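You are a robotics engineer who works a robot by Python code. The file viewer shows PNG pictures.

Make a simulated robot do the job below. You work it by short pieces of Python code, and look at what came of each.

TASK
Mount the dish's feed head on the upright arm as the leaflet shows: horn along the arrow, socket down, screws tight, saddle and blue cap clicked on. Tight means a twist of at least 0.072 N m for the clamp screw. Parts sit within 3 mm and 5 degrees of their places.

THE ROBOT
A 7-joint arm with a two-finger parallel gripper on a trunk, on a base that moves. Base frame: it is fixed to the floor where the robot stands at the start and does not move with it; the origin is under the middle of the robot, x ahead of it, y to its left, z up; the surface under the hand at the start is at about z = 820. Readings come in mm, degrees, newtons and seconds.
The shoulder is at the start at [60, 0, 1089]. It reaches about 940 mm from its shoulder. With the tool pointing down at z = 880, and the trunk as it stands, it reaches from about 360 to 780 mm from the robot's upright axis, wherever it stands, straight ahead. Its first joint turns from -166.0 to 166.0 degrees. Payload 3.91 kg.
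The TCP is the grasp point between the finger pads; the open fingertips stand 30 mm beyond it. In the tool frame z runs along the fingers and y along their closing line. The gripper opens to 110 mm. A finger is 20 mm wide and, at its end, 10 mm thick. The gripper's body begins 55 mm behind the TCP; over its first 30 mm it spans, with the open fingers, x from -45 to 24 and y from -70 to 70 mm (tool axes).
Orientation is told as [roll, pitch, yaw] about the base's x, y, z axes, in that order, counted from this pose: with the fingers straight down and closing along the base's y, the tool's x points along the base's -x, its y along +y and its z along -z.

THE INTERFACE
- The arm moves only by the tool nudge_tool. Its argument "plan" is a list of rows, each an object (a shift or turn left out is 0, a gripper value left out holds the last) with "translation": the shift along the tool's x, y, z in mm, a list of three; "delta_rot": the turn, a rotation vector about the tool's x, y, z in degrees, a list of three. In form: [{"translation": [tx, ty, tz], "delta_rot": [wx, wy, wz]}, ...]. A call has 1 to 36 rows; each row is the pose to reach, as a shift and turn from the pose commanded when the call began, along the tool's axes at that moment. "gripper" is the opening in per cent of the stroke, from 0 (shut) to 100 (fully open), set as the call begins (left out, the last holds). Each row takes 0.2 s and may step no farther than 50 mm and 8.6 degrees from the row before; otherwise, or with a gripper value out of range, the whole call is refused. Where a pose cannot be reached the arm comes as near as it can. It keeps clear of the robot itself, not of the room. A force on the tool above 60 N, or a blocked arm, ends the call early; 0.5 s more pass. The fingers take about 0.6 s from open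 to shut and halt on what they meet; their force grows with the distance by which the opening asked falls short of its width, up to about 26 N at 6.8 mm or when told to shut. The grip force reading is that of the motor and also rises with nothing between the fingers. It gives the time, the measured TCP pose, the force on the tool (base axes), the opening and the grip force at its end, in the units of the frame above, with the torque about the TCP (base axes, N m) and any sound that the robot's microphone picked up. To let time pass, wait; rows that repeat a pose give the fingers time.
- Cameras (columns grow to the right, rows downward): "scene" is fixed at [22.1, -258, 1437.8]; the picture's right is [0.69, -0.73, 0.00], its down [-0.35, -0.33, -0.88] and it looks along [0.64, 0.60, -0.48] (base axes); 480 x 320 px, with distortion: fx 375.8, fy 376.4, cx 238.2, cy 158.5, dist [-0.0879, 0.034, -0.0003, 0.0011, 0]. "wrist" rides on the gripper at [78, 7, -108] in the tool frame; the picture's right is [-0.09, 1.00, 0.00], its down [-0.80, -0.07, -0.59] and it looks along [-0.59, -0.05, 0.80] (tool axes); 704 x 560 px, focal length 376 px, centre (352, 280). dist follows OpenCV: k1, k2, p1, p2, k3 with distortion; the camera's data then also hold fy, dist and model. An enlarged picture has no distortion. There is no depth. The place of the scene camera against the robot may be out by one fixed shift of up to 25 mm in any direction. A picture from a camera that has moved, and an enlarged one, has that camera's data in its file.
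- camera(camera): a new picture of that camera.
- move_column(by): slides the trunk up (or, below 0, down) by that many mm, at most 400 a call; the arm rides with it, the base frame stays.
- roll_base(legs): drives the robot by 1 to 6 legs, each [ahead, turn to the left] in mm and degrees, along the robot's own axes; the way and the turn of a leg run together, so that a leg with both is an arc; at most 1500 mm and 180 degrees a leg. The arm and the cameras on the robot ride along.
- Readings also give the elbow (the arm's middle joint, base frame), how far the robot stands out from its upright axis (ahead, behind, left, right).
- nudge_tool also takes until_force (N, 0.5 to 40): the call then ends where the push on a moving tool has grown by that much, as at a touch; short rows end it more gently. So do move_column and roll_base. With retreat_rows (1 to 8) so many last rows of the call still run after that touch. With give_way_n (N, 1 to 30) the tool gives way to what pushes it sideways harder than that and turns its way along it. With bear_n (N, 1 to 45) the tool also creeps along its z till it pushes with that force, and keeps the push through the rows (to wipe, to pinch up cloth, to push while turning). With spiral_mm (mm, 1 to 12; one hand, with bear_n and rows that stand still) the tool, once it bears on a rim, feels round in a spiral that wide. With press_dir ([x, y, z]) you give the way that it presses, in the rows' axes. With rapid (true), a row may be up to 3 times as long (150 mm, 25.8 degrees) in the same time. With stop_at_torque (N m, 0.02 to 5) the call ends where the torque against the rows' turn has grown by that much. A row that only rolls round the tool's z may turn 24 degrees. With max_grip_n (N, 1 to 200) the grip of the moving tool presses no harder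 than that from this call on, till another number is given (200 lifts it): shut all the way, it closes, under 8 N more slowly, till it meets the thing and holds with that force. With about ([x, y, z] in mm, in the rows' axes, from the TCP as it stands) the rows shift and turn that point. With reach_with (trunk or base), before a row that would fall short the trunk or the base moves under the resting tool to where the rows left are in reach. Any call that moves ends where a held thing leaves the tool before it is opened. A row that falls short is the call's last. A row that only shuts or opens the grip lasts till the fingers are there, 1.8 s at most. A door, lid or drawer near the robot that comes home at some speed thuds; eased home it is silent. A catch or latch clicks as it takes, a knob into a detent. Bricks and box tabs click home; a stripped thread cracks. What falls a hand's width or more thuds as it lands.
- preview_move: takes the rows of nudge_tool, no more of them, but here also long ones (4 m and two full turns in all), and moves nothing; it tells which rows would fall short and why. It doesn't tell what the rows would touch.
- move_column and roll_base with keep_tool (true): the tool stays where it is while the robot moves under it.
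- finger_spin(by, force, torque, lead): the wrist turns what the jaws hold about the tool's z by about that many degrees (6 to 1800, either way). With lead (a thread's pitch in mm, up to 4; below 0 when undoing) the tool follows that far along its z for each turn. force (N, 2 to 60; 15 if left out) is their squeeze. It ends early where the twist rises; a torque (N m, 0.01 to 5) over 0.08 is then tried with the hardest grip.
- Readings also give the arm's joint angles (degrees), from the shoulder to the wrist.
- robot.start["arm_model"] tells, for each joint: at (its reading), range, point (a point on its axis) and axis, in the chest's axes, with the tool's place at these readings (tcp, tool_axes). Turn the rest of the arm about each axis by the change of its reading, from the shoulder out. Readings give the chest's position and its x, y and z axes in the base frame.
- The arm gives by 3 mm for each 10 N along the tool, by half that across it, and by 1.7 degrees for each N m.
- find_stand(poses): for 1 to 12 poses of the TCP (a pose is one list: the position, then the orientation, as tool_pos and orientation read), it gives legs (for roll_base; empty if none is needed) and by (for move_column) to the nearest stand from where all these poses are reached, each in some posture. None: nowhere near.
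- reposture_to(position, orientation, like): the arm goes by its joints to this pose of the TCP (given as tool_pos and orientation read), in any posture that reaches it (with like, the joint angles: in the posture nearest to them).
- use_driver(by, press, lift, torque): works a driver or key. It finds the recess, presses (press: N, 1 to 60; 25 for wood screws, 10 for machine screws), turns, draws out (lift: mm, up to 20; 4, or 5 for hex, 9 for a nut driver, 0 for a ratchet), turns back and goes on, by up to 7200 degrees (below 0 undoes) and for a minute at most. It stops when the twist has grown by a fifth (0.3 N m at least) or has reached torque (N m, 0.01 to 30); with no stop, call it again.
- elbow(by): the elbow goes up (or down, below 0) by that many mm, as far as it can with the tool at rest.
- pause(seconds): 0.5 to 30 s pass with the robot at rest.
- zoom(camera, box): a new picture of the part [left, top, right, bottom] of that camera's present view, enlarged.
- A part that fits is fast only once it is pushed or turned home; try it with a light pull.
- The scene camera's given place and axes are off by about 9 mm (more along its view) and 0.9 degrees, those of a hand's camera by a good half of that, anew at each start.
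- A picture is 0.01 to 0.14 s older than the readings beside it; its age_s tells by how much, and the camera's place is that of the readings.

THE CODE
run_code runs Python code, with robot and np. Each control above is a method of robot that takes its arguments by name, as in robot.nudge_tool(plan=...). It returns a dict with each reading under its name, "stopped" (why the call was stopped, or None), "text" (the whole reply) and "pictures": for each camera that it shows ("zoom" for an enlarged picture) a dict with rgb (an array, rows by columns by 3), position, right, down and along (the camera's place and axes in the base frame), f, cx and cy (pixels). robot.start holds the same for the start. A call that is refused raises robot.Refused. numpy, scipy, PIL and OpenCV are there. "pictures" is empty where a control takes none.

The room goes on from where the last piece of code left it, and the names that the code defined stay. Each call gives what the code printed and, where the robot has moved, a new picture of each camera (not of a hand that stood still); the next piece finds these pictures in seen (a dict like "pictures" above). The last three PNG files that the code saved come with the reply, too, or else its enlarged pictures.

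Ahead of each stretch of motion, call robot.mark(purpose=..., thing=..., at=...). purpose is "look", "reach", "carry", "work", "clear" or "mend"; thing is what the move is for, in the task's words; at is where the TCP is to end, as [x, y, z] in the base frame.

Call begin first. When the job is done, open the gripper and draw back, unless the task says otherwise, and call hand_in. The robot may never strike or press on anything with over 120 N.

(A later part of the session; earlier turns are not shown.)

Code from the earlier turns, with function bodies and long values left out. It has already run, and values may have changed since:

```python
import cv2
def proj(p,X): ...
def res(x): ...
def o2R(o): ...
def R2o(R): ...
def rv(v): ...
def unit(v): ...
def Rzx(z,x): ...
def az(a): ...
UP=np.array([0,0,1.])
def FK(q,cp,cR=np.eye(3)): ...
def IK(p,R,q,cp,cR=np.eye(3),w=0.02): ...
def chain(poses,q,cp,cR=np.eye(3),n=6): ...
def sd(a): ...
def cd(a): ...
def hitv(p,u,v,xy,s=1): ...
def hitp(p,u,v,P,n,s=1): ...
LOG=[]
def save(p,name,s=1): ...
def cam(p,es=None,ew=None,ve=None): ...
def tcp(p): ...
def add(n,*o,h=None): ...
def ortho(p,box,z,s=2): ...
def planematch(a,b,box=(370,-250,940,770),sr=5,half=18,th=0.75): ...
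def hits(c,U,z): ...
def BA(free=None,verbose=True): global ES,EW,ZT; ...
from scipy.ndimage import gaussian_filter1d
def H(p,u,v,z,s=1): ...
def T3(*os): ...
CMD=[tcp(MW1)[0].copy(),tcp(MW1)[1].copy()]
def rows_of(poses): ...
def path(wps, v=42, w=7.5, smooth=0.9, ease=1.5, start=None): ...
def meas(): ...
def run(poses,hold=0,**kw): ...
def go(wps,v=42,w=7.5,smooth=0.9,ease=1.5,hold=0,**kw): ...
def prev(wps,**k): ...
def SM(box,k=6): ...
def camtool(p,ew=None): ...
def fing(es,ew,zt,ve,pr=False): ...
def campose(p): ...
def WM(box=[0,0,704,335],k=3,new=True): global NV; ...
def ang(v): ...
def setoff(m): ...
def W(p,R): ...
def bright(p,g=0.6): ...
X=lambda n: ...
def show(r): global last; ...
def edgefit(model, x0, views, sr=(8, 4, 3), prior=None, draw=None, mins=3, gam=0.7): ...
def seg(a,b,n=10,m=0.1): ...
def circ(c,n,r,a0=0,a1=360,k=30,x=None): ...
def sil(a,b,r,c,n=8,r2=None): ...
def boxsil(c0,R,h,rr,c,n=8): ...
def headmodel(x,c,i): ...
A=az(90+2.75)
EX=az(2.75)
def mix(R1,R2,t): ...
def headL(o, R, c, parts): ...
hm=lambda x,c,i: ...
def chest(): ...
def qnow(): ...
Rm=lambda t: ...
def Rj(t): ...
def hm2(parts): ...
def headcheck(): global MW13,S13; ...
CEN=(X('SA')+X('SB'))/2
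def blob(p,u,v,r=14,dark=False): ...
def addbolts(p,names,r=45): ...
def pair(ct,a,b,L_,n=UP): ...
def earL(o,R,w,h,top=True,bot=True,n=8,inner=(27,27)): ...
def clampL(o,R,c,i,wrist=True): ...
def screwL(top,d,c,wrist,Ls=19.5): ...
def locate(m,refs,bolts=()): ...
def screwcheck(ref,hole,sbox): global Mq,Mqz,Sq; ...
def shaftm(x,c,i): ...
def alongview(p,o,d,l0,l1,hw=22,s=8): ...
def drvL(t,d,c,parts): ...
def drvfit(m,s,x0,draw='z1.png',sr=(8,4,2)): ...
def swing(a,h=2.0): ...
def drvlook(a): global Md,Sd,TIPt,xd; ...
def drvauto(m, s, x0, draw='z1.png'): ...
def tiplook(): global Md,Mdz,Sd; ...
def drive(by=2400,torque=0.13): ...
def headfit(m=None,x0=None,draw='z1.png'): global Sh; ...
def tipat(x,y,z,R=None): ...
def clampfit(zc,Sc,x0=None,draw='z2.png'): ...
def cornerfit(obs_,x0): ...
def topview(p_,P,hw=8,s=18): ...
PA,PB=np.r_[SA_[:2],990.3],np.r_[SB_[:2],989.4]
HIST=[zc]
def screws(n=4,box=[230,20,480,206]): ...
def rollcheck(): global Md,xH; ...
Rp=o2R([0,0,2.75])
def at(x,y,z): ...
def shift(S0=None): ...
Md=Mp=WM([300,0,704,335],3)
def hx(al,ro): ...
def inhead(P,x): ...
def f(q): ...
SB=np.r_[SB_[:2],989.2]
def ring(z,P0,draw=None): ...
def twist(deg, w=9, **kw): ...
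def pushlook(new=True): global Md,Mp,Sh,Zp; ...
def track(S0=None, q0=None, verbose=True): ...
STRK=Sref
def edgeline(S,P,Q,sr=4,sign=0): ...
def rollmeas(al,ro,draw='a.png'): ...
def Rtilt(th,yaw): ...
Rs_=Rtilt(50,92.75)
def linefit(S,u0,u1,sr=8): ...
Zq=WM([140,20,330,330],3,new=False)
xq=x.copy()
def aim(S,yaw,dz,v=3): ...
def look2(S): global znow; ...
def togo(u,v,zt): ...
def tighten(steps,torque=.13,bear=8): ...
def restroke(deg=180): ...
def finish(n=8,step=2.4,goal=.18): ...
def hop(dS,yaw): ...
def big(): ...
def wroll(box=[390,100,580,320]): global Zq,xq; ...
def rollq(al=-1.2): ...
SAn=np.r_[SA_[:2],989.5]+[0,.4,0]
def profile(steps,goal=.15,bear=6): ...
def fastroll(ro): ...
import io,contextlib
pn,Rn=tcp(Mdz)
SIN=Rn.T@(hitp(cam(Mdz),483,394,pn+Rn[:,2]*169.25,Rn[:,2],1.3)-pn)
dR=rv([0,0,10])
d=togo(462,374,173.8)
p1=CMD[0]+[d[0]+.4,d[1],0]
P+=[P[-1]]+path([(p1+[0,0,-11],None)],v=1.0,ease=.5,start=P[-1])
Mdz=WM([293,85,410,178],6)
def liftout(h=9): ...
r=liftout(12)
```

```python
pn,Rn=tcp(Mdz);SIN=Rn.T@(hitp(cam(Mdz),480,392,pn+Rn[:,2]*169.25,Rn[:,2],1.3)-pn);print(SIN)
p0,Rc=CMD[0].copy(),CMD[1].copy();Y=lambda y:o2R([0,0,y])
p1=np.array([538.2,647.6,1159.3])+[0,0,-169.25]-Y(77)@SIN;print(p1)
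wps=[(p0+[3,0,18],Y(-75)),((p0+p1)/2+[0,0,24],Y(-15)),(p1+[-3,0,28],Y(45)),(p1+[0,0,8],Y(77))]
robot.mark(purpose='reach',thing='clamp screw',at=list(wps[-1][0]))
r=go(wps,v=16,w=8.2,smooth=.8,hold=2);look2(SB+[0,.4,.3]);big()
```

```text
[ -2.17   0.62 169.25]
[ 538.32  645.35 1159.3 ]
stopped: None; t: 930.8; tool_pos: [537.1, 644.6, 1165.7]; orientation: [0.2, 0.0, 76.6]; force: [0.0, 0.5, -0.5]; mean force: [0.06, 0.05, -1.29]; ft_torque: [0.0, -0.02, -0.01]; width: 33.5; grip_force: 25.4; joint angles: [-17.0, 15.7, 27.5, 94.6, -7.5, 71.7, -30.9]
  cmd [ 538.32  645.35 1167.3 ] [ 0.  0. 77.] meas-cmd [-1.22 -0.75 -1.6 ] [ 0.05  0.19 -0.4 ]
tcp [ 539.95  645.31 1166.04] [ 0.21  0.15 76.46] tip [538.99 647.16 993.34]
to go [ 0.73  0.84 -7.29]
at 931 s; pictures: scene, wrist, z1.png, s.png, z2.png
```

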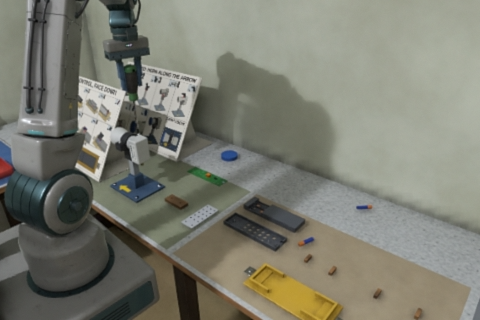

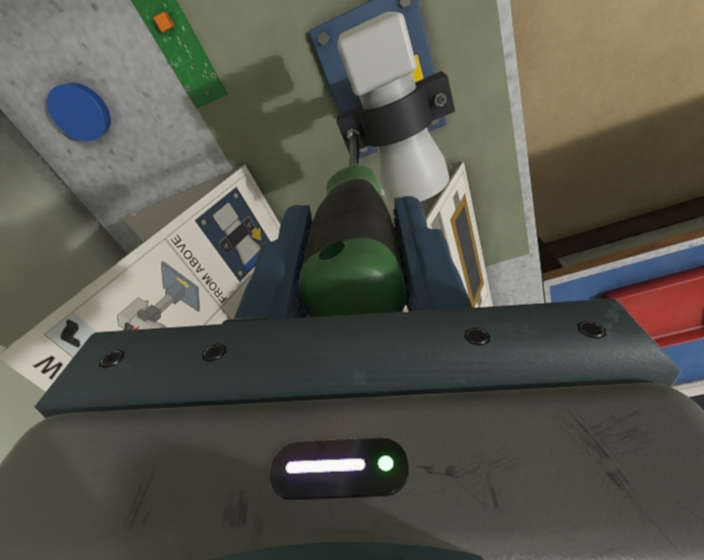

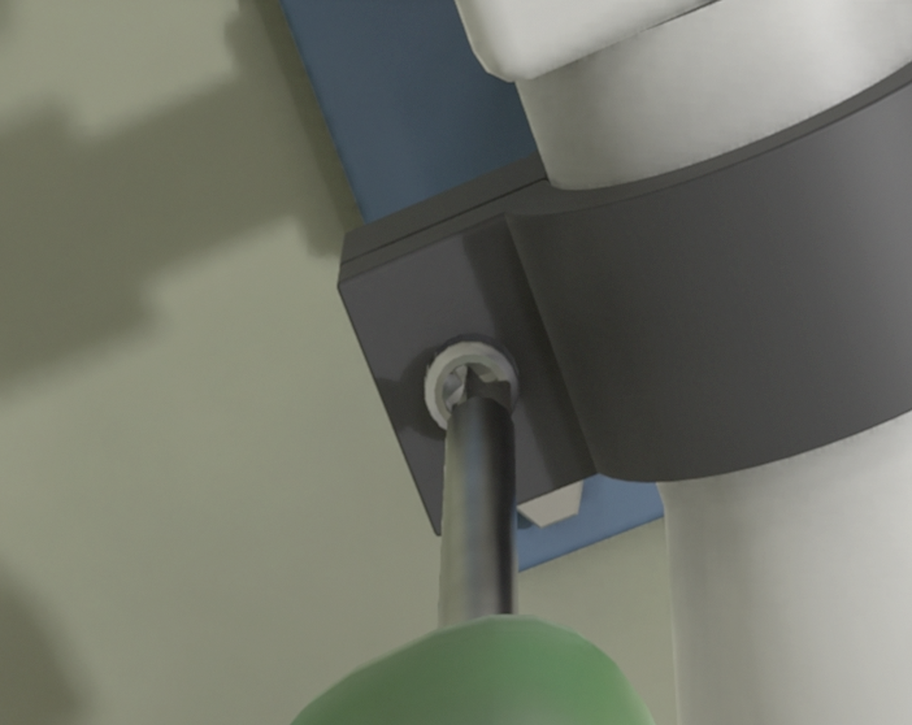

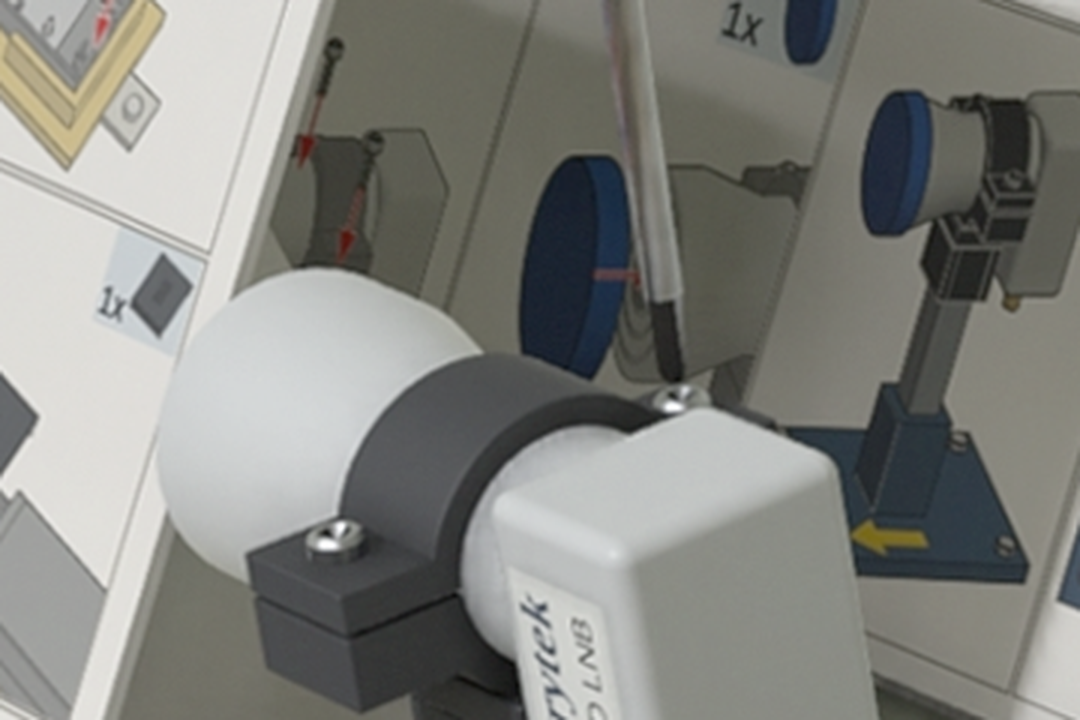

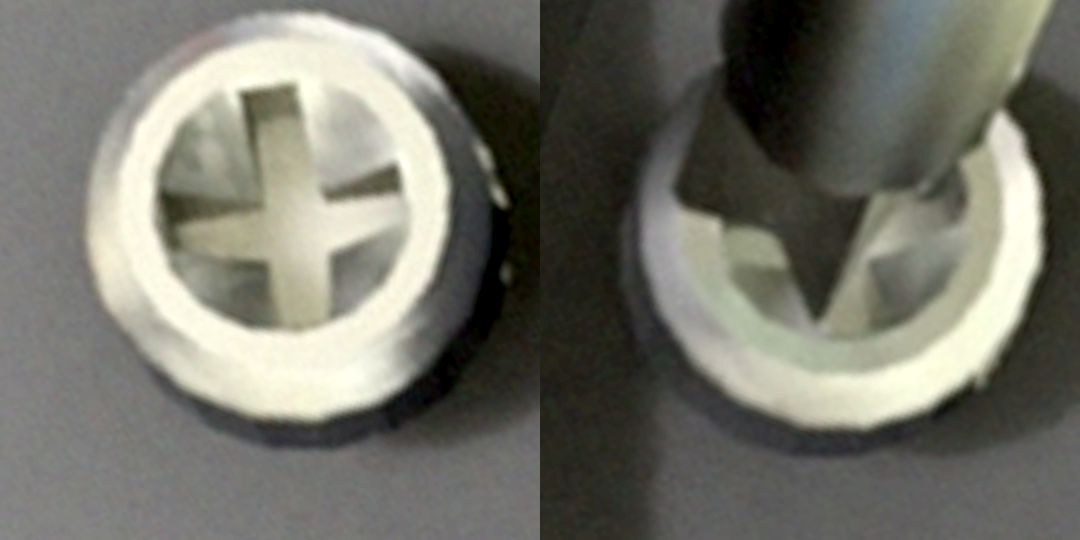

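```python
def insert(d,dyaw=0,ex=(0,0)):
    dR=rv([0,0,dyaw]);p1=CMD[0]+[d[0]+ex[0],d[1]+ex[1],0]+CMD[1]@SIN-dR@CMD[1]@SIN
    P=path([(p1+[0,0,min(0,d[2]+5)],dR@CMD[1])],v=1.5,w=4,ease=.5);P+=[P[-1]]+path([(p1+[0,0,d[2]-6.5],None)],v=1.0,ease=.5,start=P[-1])
    robot.mark(purpose='work',thing='clamp screw',at=list(p1+[0,0,d[2]]))
    return run(P,until_force=3.5)
def strokes(segs,goal=.18,bear=6):
    T=0.
    for st in segs:
        a=np.cumsum(st);rows=[{'translation':[0,0,0.7*float(t)/360],'delta_rot':[0,0,float(t)]} for t in a]
        r=robot.nudge_tool(plan=rows,about=[float(SIN[0]),float(SIN[1]),0.],bear_n=bear,stop_at_torque=max(.06,goal-T));T=max(0,r['ft_torque'][2])
        print(r['t'],'yaw',r['orientation'][2],'z',r['tool_pos'][2],'F',r['force'],'Tz',r['ft_torque'][2],r['stopped'],[v for k,v in r.items() if 'sound' in k or 'heard' in k])
        if r['stopped'] or T>=goal-.01: break
    show(r);CMD[0],CMD[1]=meas();return r
r=insert(togo(471,389,175.6),ex=(.2,.2))
if r['stopped']:
    r=strokes([[2,5,10,14,14,12],[8,12,12,10],[6,8,8,6],[5]*6,[5]*6],goal=.19)
    r=liftout(12)
look2(SB);big();rollmeas(-1.3,-1,draw=None)
```

```text
to go [ 1.24  1.1  -6.36]
stopped: stopped in row 11: the force on the tool changed by as much as was asked; the commanded pose now lies on the row's line, as far along as the tool got; t: 933.4; tool_pos: [539.5, 646.0, 1160.5]; orientation: [0.2, 0.1, 77.0]; force: [0.0, -0.4, 0.7]; ft_torque: [-0.06, 0.07, 0.0]; width: 33.5; grip_force: 26.4; joint angles: [-17.0, 16.3, 27.5, 94.6, -7.7, 71.2, -31.2]
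  cmd [ 539.5  646.  1160.5] [ 0.2  0.1 77. ] meas-cmd [0. 0. 0.] [0. 0. 0.]
935.3 yaw 19.8 z 1160.2 F [-0.6, -0.4, 4.9] Tz 0.06 None []
936.6 yaw -22.2 z 1160.2 F [-0.3, 0.1, 4.3] Tz 0.05 None []
938.0 yaw -50.1 z 1159.0 F [-1.1, -1.2, 6.6] Tz 0.0 None []
939.7 yaw -80.2 z 1159.8 F [-0.5, 0.1, 4.3] Tz 0.0 None []
941.4 yaw -110.0 z 1159.7 F [-1.2, -0.4, 5.6] Tz -0.03 None []
stopped: None; t: 941.4; tool_pos: [539.7, 649.2, 1159.7]; orientation: [-0.3, 0.2, -110.0]; force: [-1.2, -0.4, 5.6]; ft_torque: [-0.04, 0.15, -0.03]; width: 33.5; grip_force: 26.1; joint angles: [-38.8, 15.2, 0.8, 94.4, 0.2, 70.4, 149.3]
stopped: None; t: 942.7; tool_pos: [538.5, 649.3, 1170.5]; orientation: [0.0, 0.1, -107.6]; force: [0.3, -0.2, -1.4]; ft_torque: [0.02, 0.01, -0.02]; width: 33.5; grip_force: 26.5; joint angles: [-38.7, 14.7, 1.1, 93.0, -0.2, 72.3, 147.1]
  cmd [ 539.7  649.2 1171.7] [  -0.3    0.2 -107.5] meas-cmd [-1.2  0.1 -1.2] [-0.19 -0.26 -0.1 ]
tcp [ 540.6   649.26 1169.81] [  -0.09    0.04 -107.61] tip [540.46 647.3  997.11]
to go [ -0.42   0.52 -11.36]
label rear edge roll 1.23 res 0.05
box left roll 1.26 res 0.05
box right roll 1.34 res 0.05
post left roll -0.30 res 0.05
post right roll -0.35 res 0.07
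post mid roll 0.07 res 0.10
at 944 s; pictures: scene, wrist, z1.png, s.png, z2.png
```

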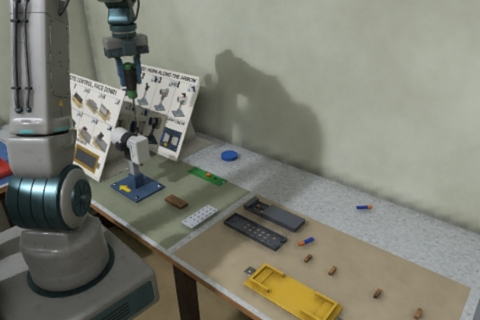

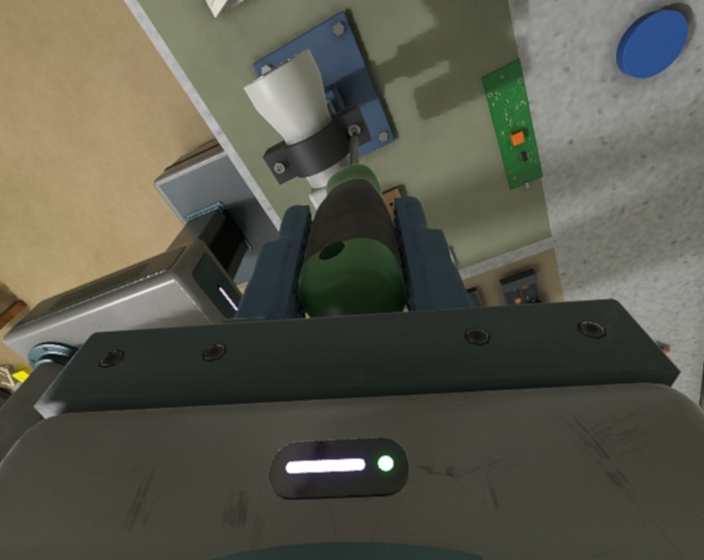

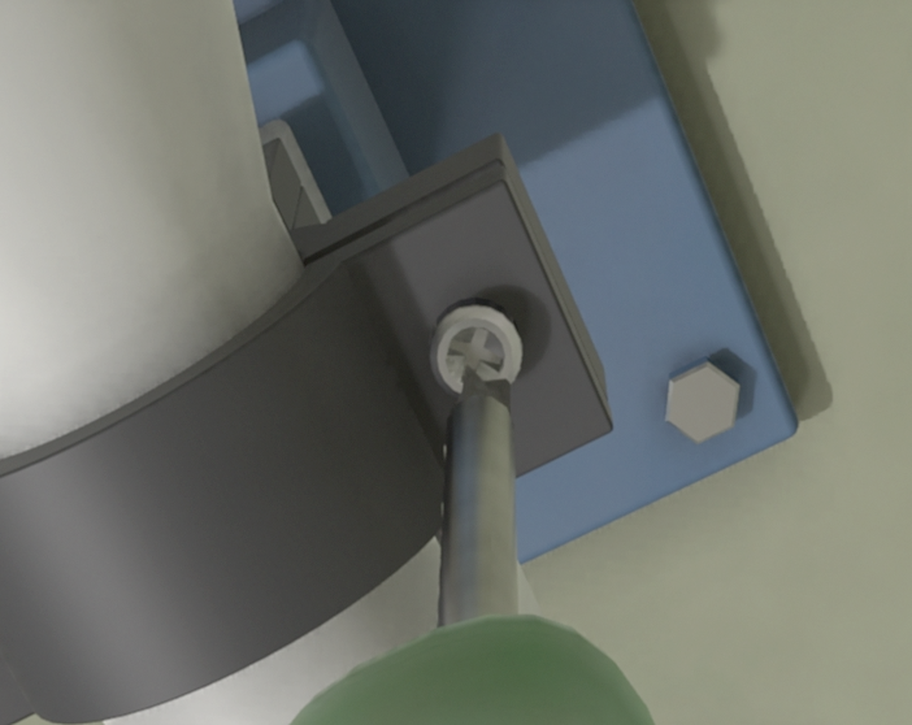

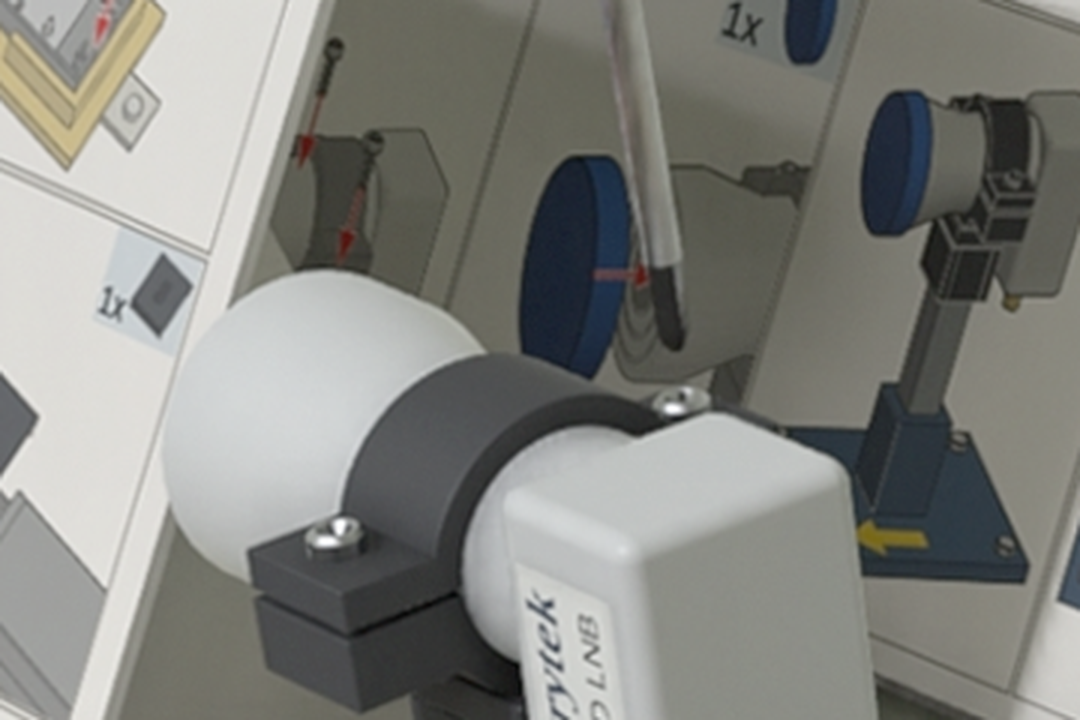

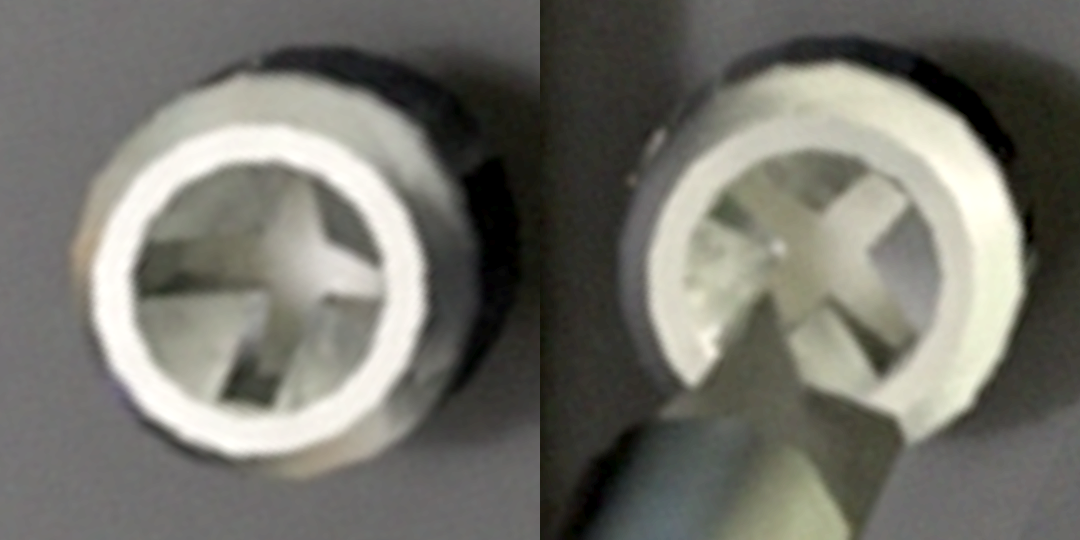

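```python
x=headfit(Md,draw=None)
p0,Rc=CMD[0].copy(),CMD[1].copy()
Ppush=W(at(1.5,-91,1011),Rp)[0]
wps=[(W(at(35,-16,1178),Rp)[0],Y(-97)),(W(at(35,-76,1165),Rp)[0],Y(-62)),(W(at(2,-98,1100),Rp)[0],Y(-18)),W(at(1.5,-96,1045),Rp),(Ppush-1.5*A,Rp)]
robot.mark(purpose='mend',thing='feed head',at=list(Ppush))
r=go(wps,v=36,smooth=.6,hold=1)
def hornx(S=None):
    # the horn's left outline in the fixed camera tells the head's place along the arrow
    S=SM([100,120,165,160]) if S is None else S;c=cam(S);g=cv2.GaussianBlur(bright(S,.7).astype(np.float32),(0,0),.8);best=[]
    al=np.arange(-9,7,.05);t=np.radians(np.arange(150,205,2.))
    for a in al:
        v=[cv2.remap(g,*np.hsplit(proj(c,CEN+[0,0,1]+(63.5+a)*A+rr*(np.cos(t)[:,None]*EX+np.sin(t)[:,None]*UP)).astype(np.float32),2),cv2.INTER_CUBIC)[:,0] for rr in(26.4,27.4)]
        best.append(np.linalg.norm(v[0]-v[1],axis=1).clip(0,40).mean())
    return al[np.argmax(gaussian_filter1d(best,3))]
print('horn',hornx(),'ref at -4.15:',hornx(STRK))
pushlook()
```

```text
fit [507.36 642.39 978.58  -0.25   1.27   0.37] median px 0.4 n [59, 61]
head offset (across, along, up) [ 0.4  -3.4  -0.43] pitch, roll, yaw [-0.18  1.28  0.37]
stopped: None; t: 948.3; tool_pos: [509.5, 554.1, 1012.9]; orientation: [-0.3, 0.0, 2.5]; force: [-0.5, 0.4, -1.1]; ft_torque: [-0.03, 0.0, -0.02]; width: 33.5; grip_force: 25.4; joint angles: [-24.4, 14.7, 8.4, 122.3, -3.4, 43.3, 32.1]
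  cmd [ 509.96  553.81 1013.19] [0.   0.   2.75] meas-cmd [-0.46  0.29 -0.29] [-0.3  -0.01 -0.25]
horn -3.3499999999999197 ref at -4.15: -3.3499999999999197
tcp [ -0.06 -92.05  35.23] [-0.26  0.03  2.47]
fit [507.33 642.3  978.62  -0.65   0.81  -0.22] median px 0.43 n [55, 35]
head [ 0.37 -3.48 -0.4 ] pitch roll yaw [-0.61  0.84 -0.22]
at 948 s; pictures: scene, wrist, z1.png, z2.png
```

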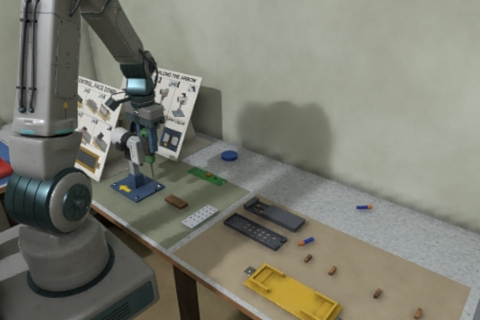

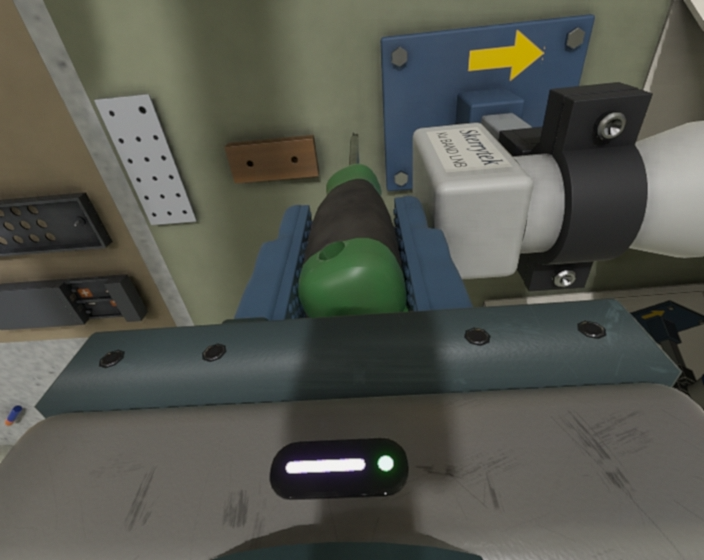

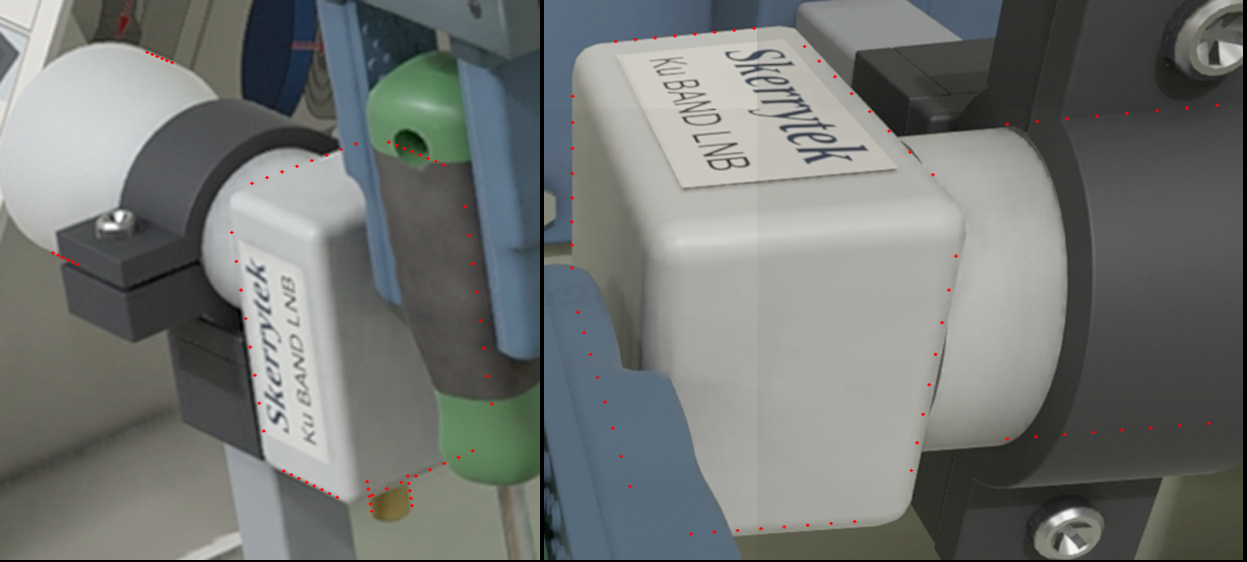

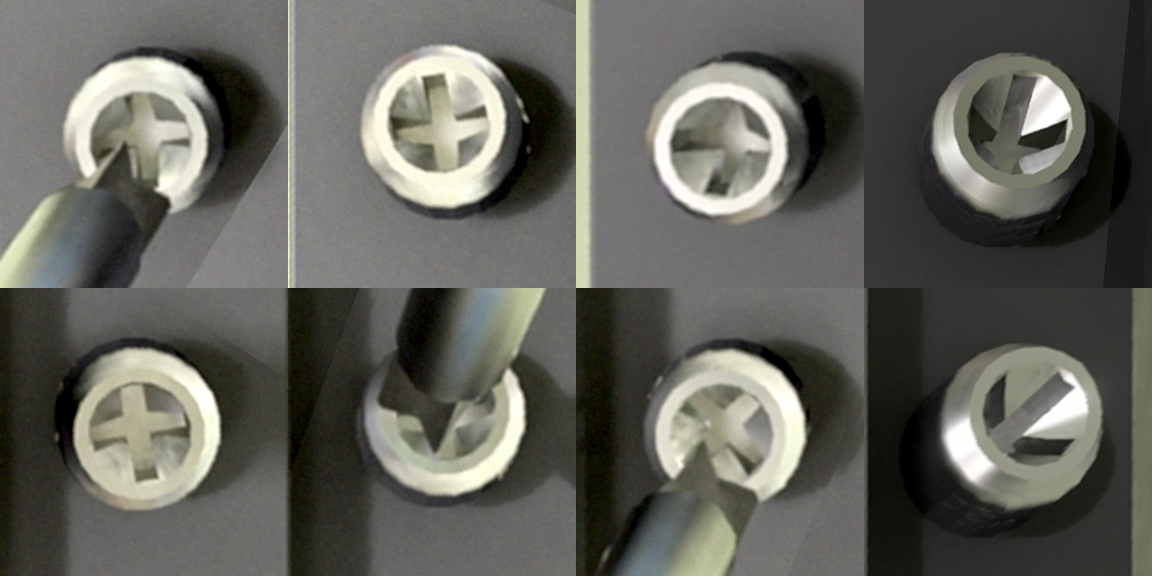

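```python
import os,glob
fs=sorted(glob.glob('*_zoom.png'),key=lambda s:int(s.split('_')[0]));print(len(fs),fs[:3],fs[-5:]);print(len(HIST),[round(LOG[h['log']]['t']) for h in HIST])
```

```text
0 [] []
38 [422, 450, 460, 584, 621, 635, 670, 674, 680, 681, 687, 695, 702, 721, 724, 726, 734, 736, 739, 746, 757, 766, 789, 810, 820, 826, 836, 852, 862, 863, 872, 884, 904, 906, 923, 931, 943, 948]
at 948 s; pictures: none, as the robot has not moved
```

```python
def sheet(P,name):
    ims=[]
    for h in HIST:
        im=topview(h,P,6,15).copy();cv2.putText(im,str(round(LOG[h['log']]['t'])),(2,14),0,.5,(255,0,0),1);ims.append(im)
    while len(ims)%8: ims.append(ims[0]*0)
    save(np.concatenate([np.concatenate(ims[i:i+8],1) for i in range(0,len(ims),8)]),name)
sheet(PA-[0,0,.5],'a.png');sheet(PB,'b.png')
for L_ in LOG:
    if 'turned' in L_: print(L_['t'],L_['tool_pos'],L_['orientation'],L_['turned'],L_['stopped'])
```

```text
181.8 [538.3, 647.5, 1167.9] [0.3, 0.0, -85.6] 686.0 None
228.4 [539.2, 647.0, 1165.8] [0.1, 0.0, -70.0] 1090.0 None
236.1 [538.7, 649.2, 1160.9] [0.2, 0.6, -179.7] 6.0 the twist has grown
300.3 [472.2, 644.8, 1166.5] [0.0, 0.1, -80.6] 1028.0 None
365.5 [472.7, 645.0, 1165.0] [0.0, 0.7, 44.6] -399.0 None
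422.2 [471.4, 645.5, 1161.6] [0.0, 0.2, -69.0] 647.0 None
509.6 [472.0, 643.9, 1165.1] [-0.2, 0.5, 87.7] -449.0 None
567.4 [473.9, 645.1, 1167.2] [-0.6, 0.4, -85.6] 473.0 None
620.7 [472.5, 644.5, 1159.0] [0.1, 0.7, -16.1] 112.0 the twist has grown
669.5 [537.5, 647.5, 1158.8] [-0.1, 0.2, 20.6] 231.0 the twist has grown
at 948 s; pictures: a.png, b.png
```

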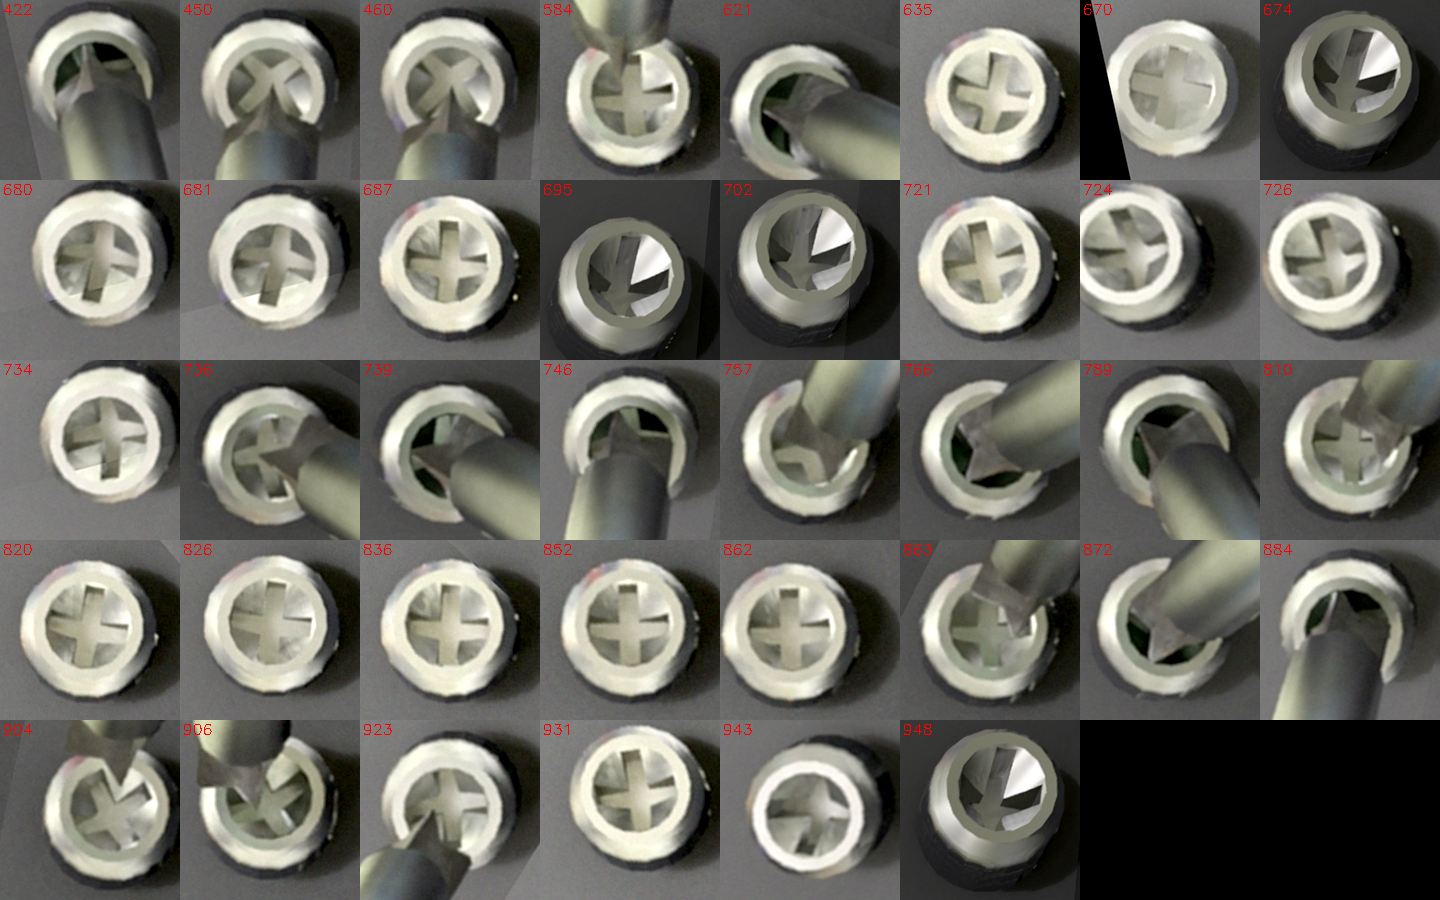

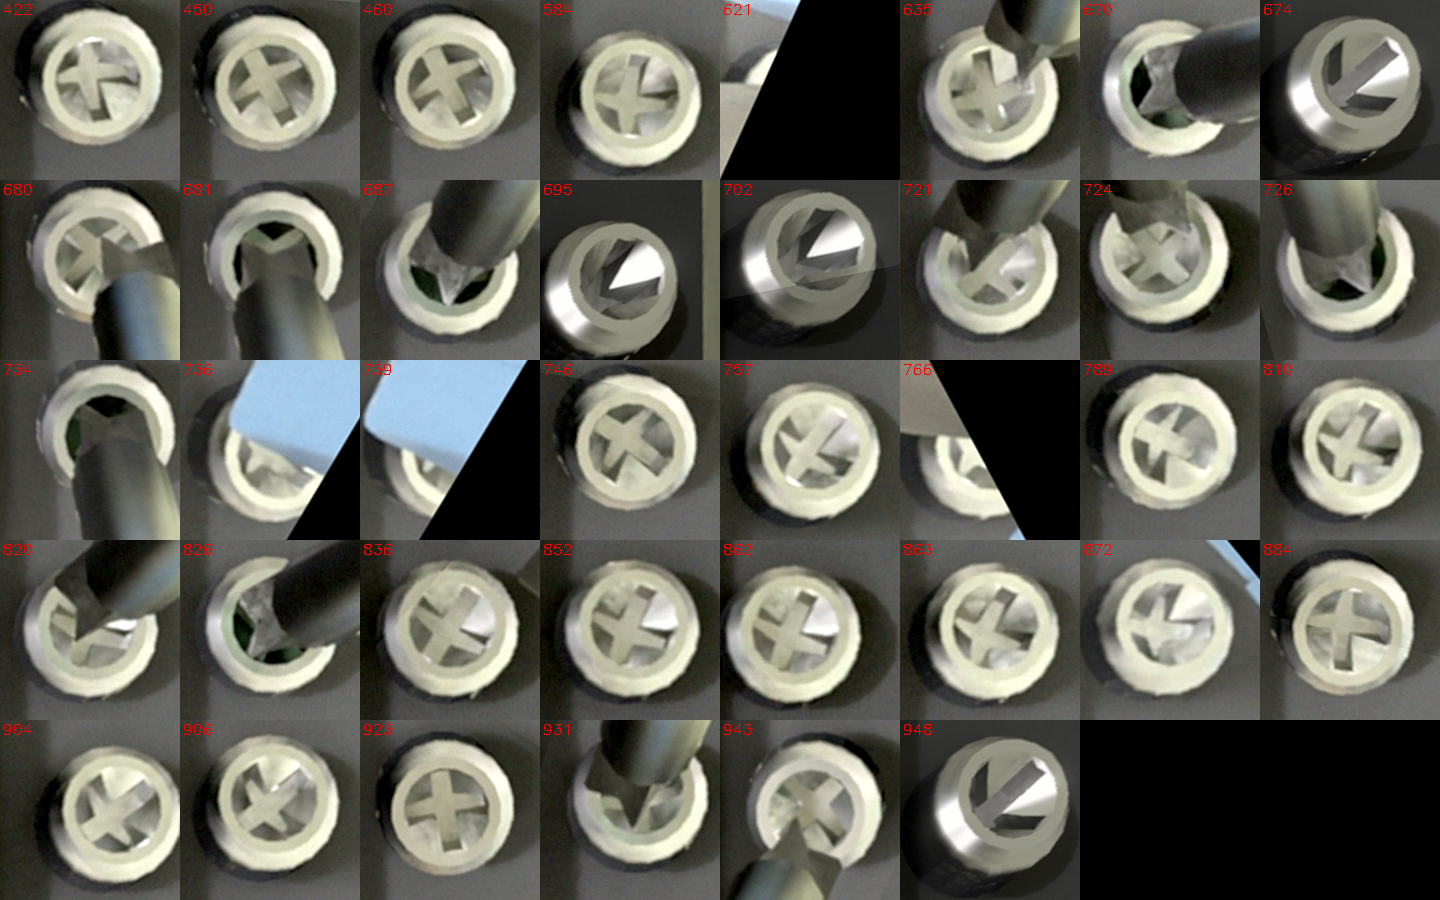

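```python
ZA=WM([520,70,660,170],6,new=False);ZB=WM([500,235,620,310],6,new=False)
def stretch(p,lo=1,hi=90):
    im=p['rgb'].astype(float);a,b=np.percentile(im,[lo,hi]);return (255*np.clip((im-a)/(b-a),0,1)**.6).astype(np.uint8)
save(stretch(ZA,1,75),'a.png',1.4);save(stretch(ZB,1,70),'b.png',1.6)
Ss=SM([105,125,150,155]);save(bright(Ss,.6),'c.png',4.5)
Lf=SM([143,112,163,134]);save(bright(Lf,.6),'d.png',7)
```

```text
at 948 s; pictures: b.png, c.png, d.png
```

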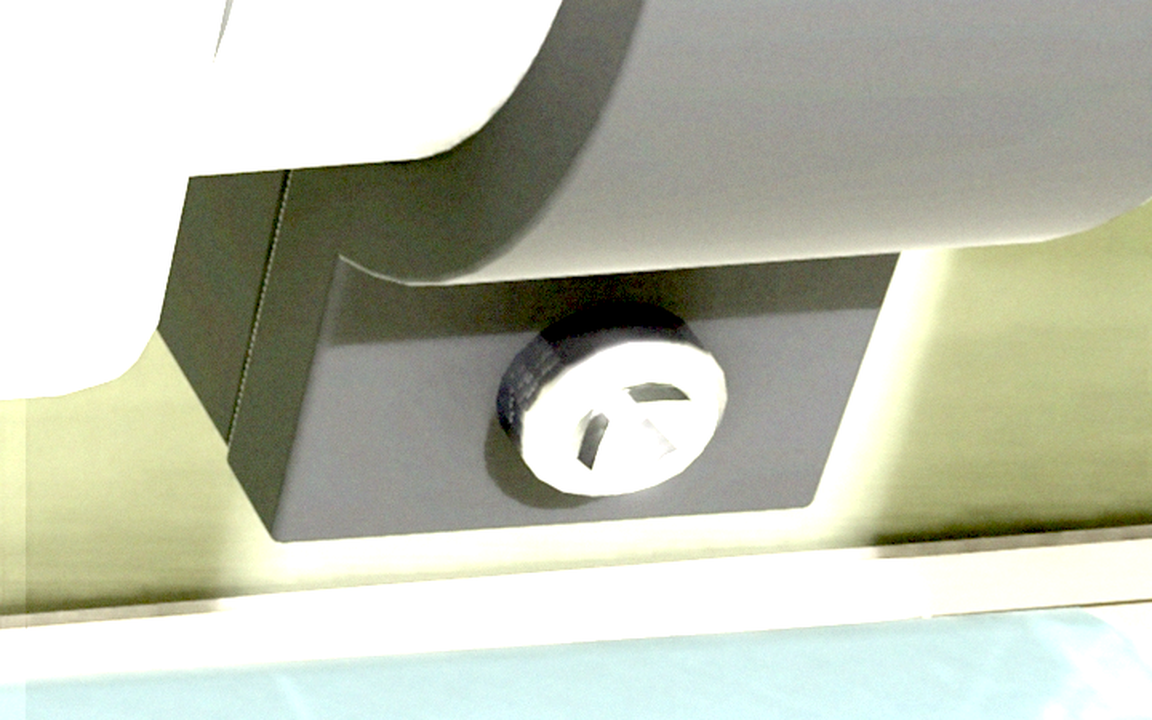

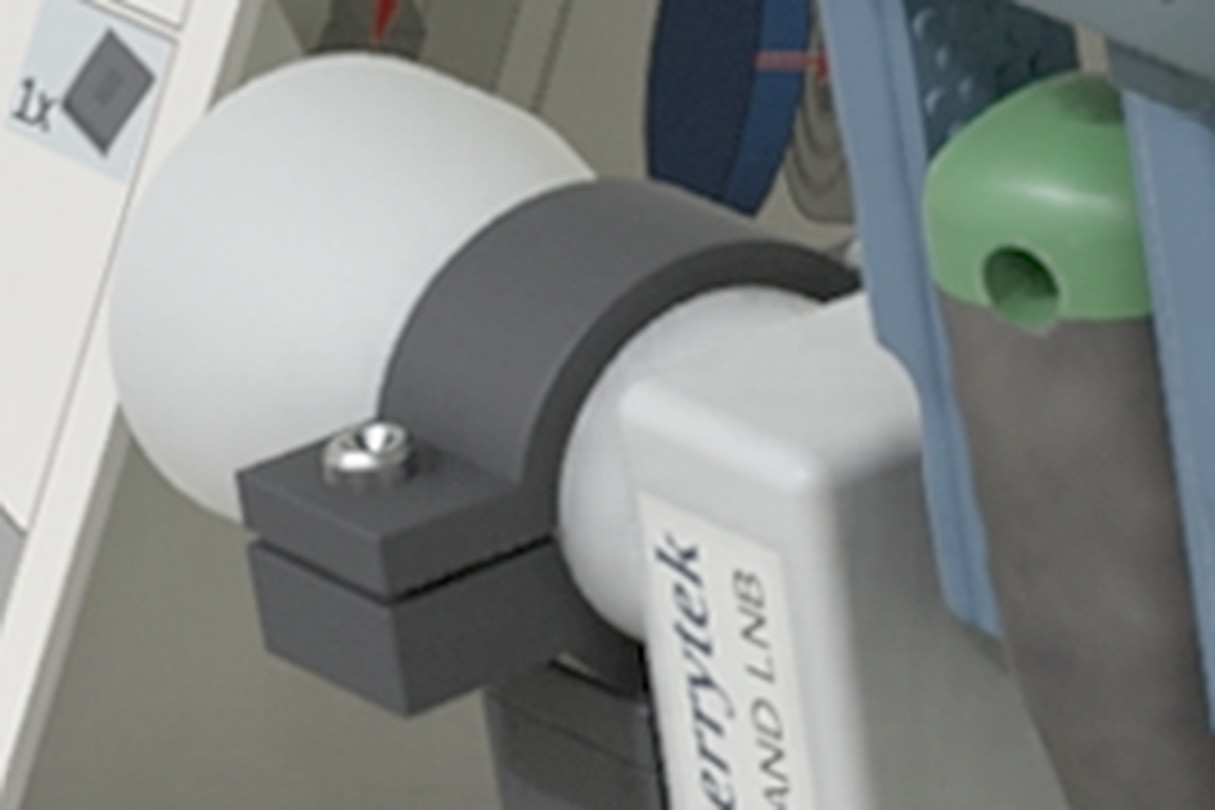

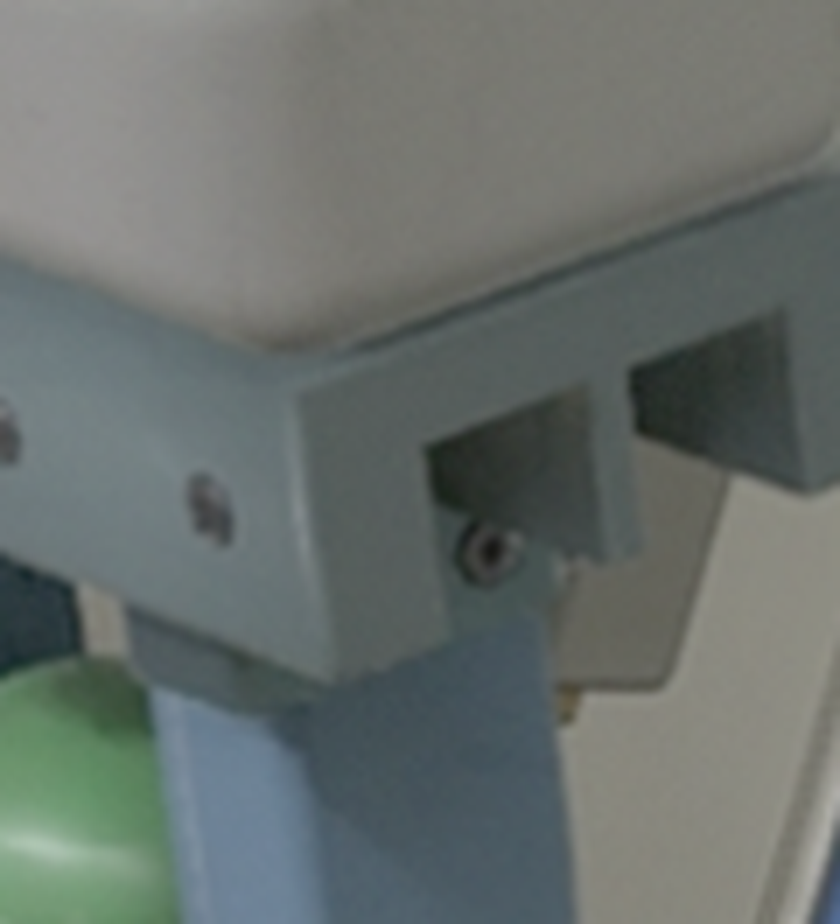

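```python
save(stretch(ZA,1,75),'a.png',1.4)
```

```text
at 948 s; pictures: a.png
```

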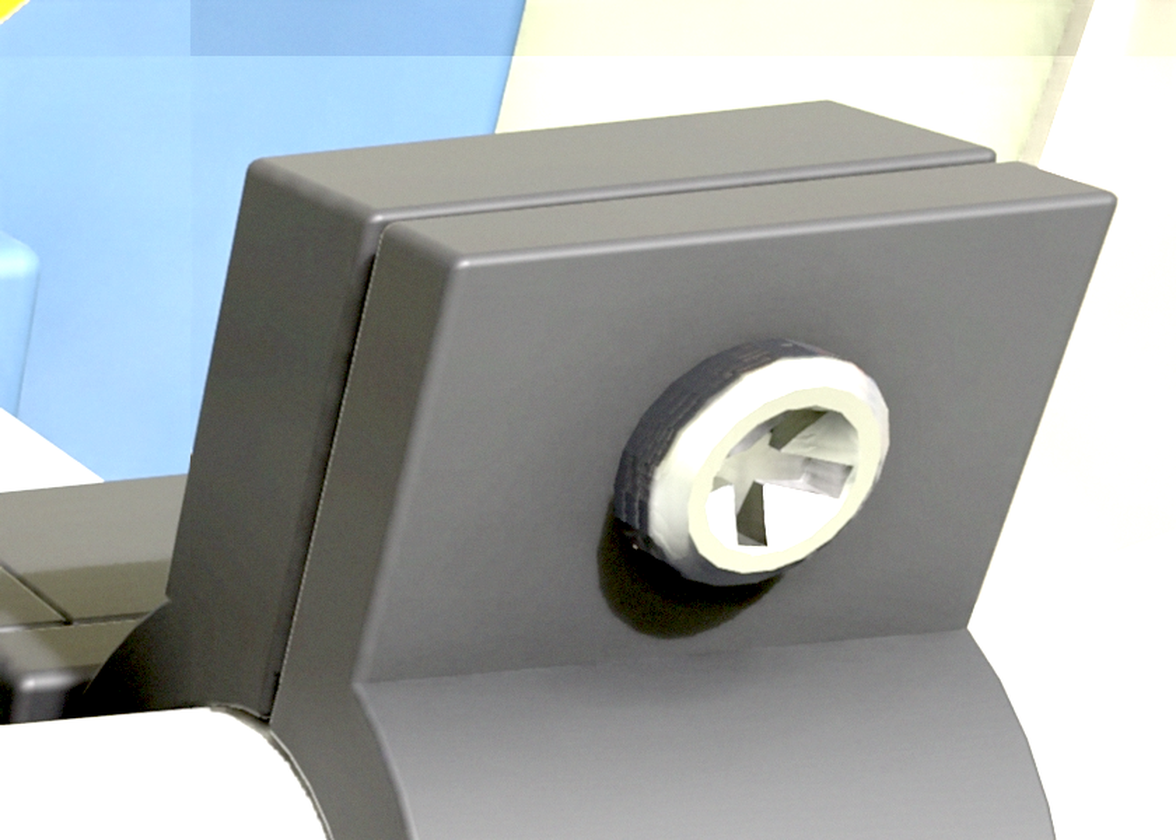

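```python
def hornx(S=None):
    S=SM([100,120,165,160]) if S is None else S;c=cam(S);g=cv2.GaussianBlur(bright(S,.7).astype(np.float32),(0,0),.8)
    al=np.arange(-9,7,.05);t=np.radians(np.arange(150,205,2.));v=[]
    for rr in(26.4,27.4):
        Q=CEN+[0,0,1]+(63.5+al)[:,None,None]*A+rr*(np.cos(t)[:,None]*EX+np.sin(t)[:,None]*UP)[None];U=proj(c,Q.reshape(-1,3)).astype(np.float32).reshape(len(al),-1,2);v.append(cv2.remap(g,U[...,0],U[...,1],cv2.INTER_CUBIC))
    return round(float(al[np.argmax(gaussian_filter1d(np.linalg.norm(v[0]-v[1],axis=2).clip(0,40).mean(1),3))]),2)
print(hornx())
Pp=CMD[0].copy();s_=9.
robot.mark(purpose='mend',thing='feed head',at=list(Pp+9*A))
r=go([(Pp+s_*A,None)],v=1.3,hold=1)
for i in range(16):
    h=hornx();print(r['t'],'s',round(s_,1),'F',r['force'],'horn',h)
    if h>=0.8 or abs(r['force'][1])>16: break
    s_+=float(np.clip((.9-h)*.45,.3,1.5))
    with contextlib.redirect_stdout(io.StringIO()): r=run([(Pp+s_*A,CMD[1])],hold=1)
wps=[W(at(-4,-96,1016),Rp),W(at(-50,-104,1024),Rtilt(0,30)),W(at(-66,-94,1006),Rtilt(25,62)),W(at(-65,-81,980),Rtilt(40,84)),W(at(-57,-70,958),Rs_)]
P=path([W(at(1,-90,1012),Rp)],v=7,ease=1)[:-1];P=P+path(wps,v=25,smooth=.6,start=P[-1])
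if h>=0:
    robot.mark(purpose='mend',thing='feed head',at=list(P[-1][0]))
    r=run(P,hold=2);print('horn',hornx())
    wroll([150,100,330,325]);p,R=tcp(Zq);print('finger corner',[inhead(p+R@[a,-27.1,b],xq) for a,b in((10,28),(-10,28),(0,3))])
```

```text
-3.35
stopped: None; t: 950.4; tool_pos: [509.3, 559.2, 1012.6]; orientation: [-0.6, 0.0, 2.4]; force: [0.7, -6.3, -1.2]; ft_torque: [-0.11, -0.02, 0.0]; width: 33.6; grip_force: 25.8; joint angles: [-25.3, 15.1, 8.4, 121.8, -3.9, 43.6, 33.6]
  cmd [ 509.53  562.8  1013.19] [0.   0.   2.75] meas-cmd [-0.23 -3.6  -0.59] [-0.6  -0.03 -0.35]
950.4 s 9.0 F [0.7, -6.3, -1.2] horn -1.8
951.1 s 10.2 F [0.2, -8.7, -0.5] horn -1.55
951.8 s 11.3 F [1.0, -9.9, -0.3] horn -0.55
952.5 s 12.0 F [2.0, -7.5, -1.1] horn 0.4
953.2 s 12.3 F [1.1, -6.2, -1.0] horn 1.2
stopped: None; t: 957.7; tool_pos: [449.8, 572.4, 959.8]; orientation: [-0.1, -49.6, 92.5]; force: [0.3, 0.5, -0.7]; mean force: [0.18, 0.2, -1.22]; ft_torque: [-0.03, 0.01, -0.03]; width: 33.6; grip_force: 25.9; joint angles: [8.1, 24.5, 24.5, 144.5, 87.9, 38.6, -162.7]
  cmd [450.45 573.47 960.19] [  0.   -50.    92.75] meas-cmd [-0.65 -1.07 -0.39] [-0.4  -0.08 -0.33]
horn 1.5
fit [505.68 648.09 979.58  -0.16   1.24   0.09] median px 0.22 n [32]
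head [-1.    2.38  0.57] pitch roll yaw [-0.1   1.25  0.09]
finger corner [array([-30.62, -56.2 , -45.87]), array([-30.86, -43.27, -30.61]), array([-31.21, -68.81, -22.08])]
at 958 s; pictures: scene, wrist, z1.png, a.png
```

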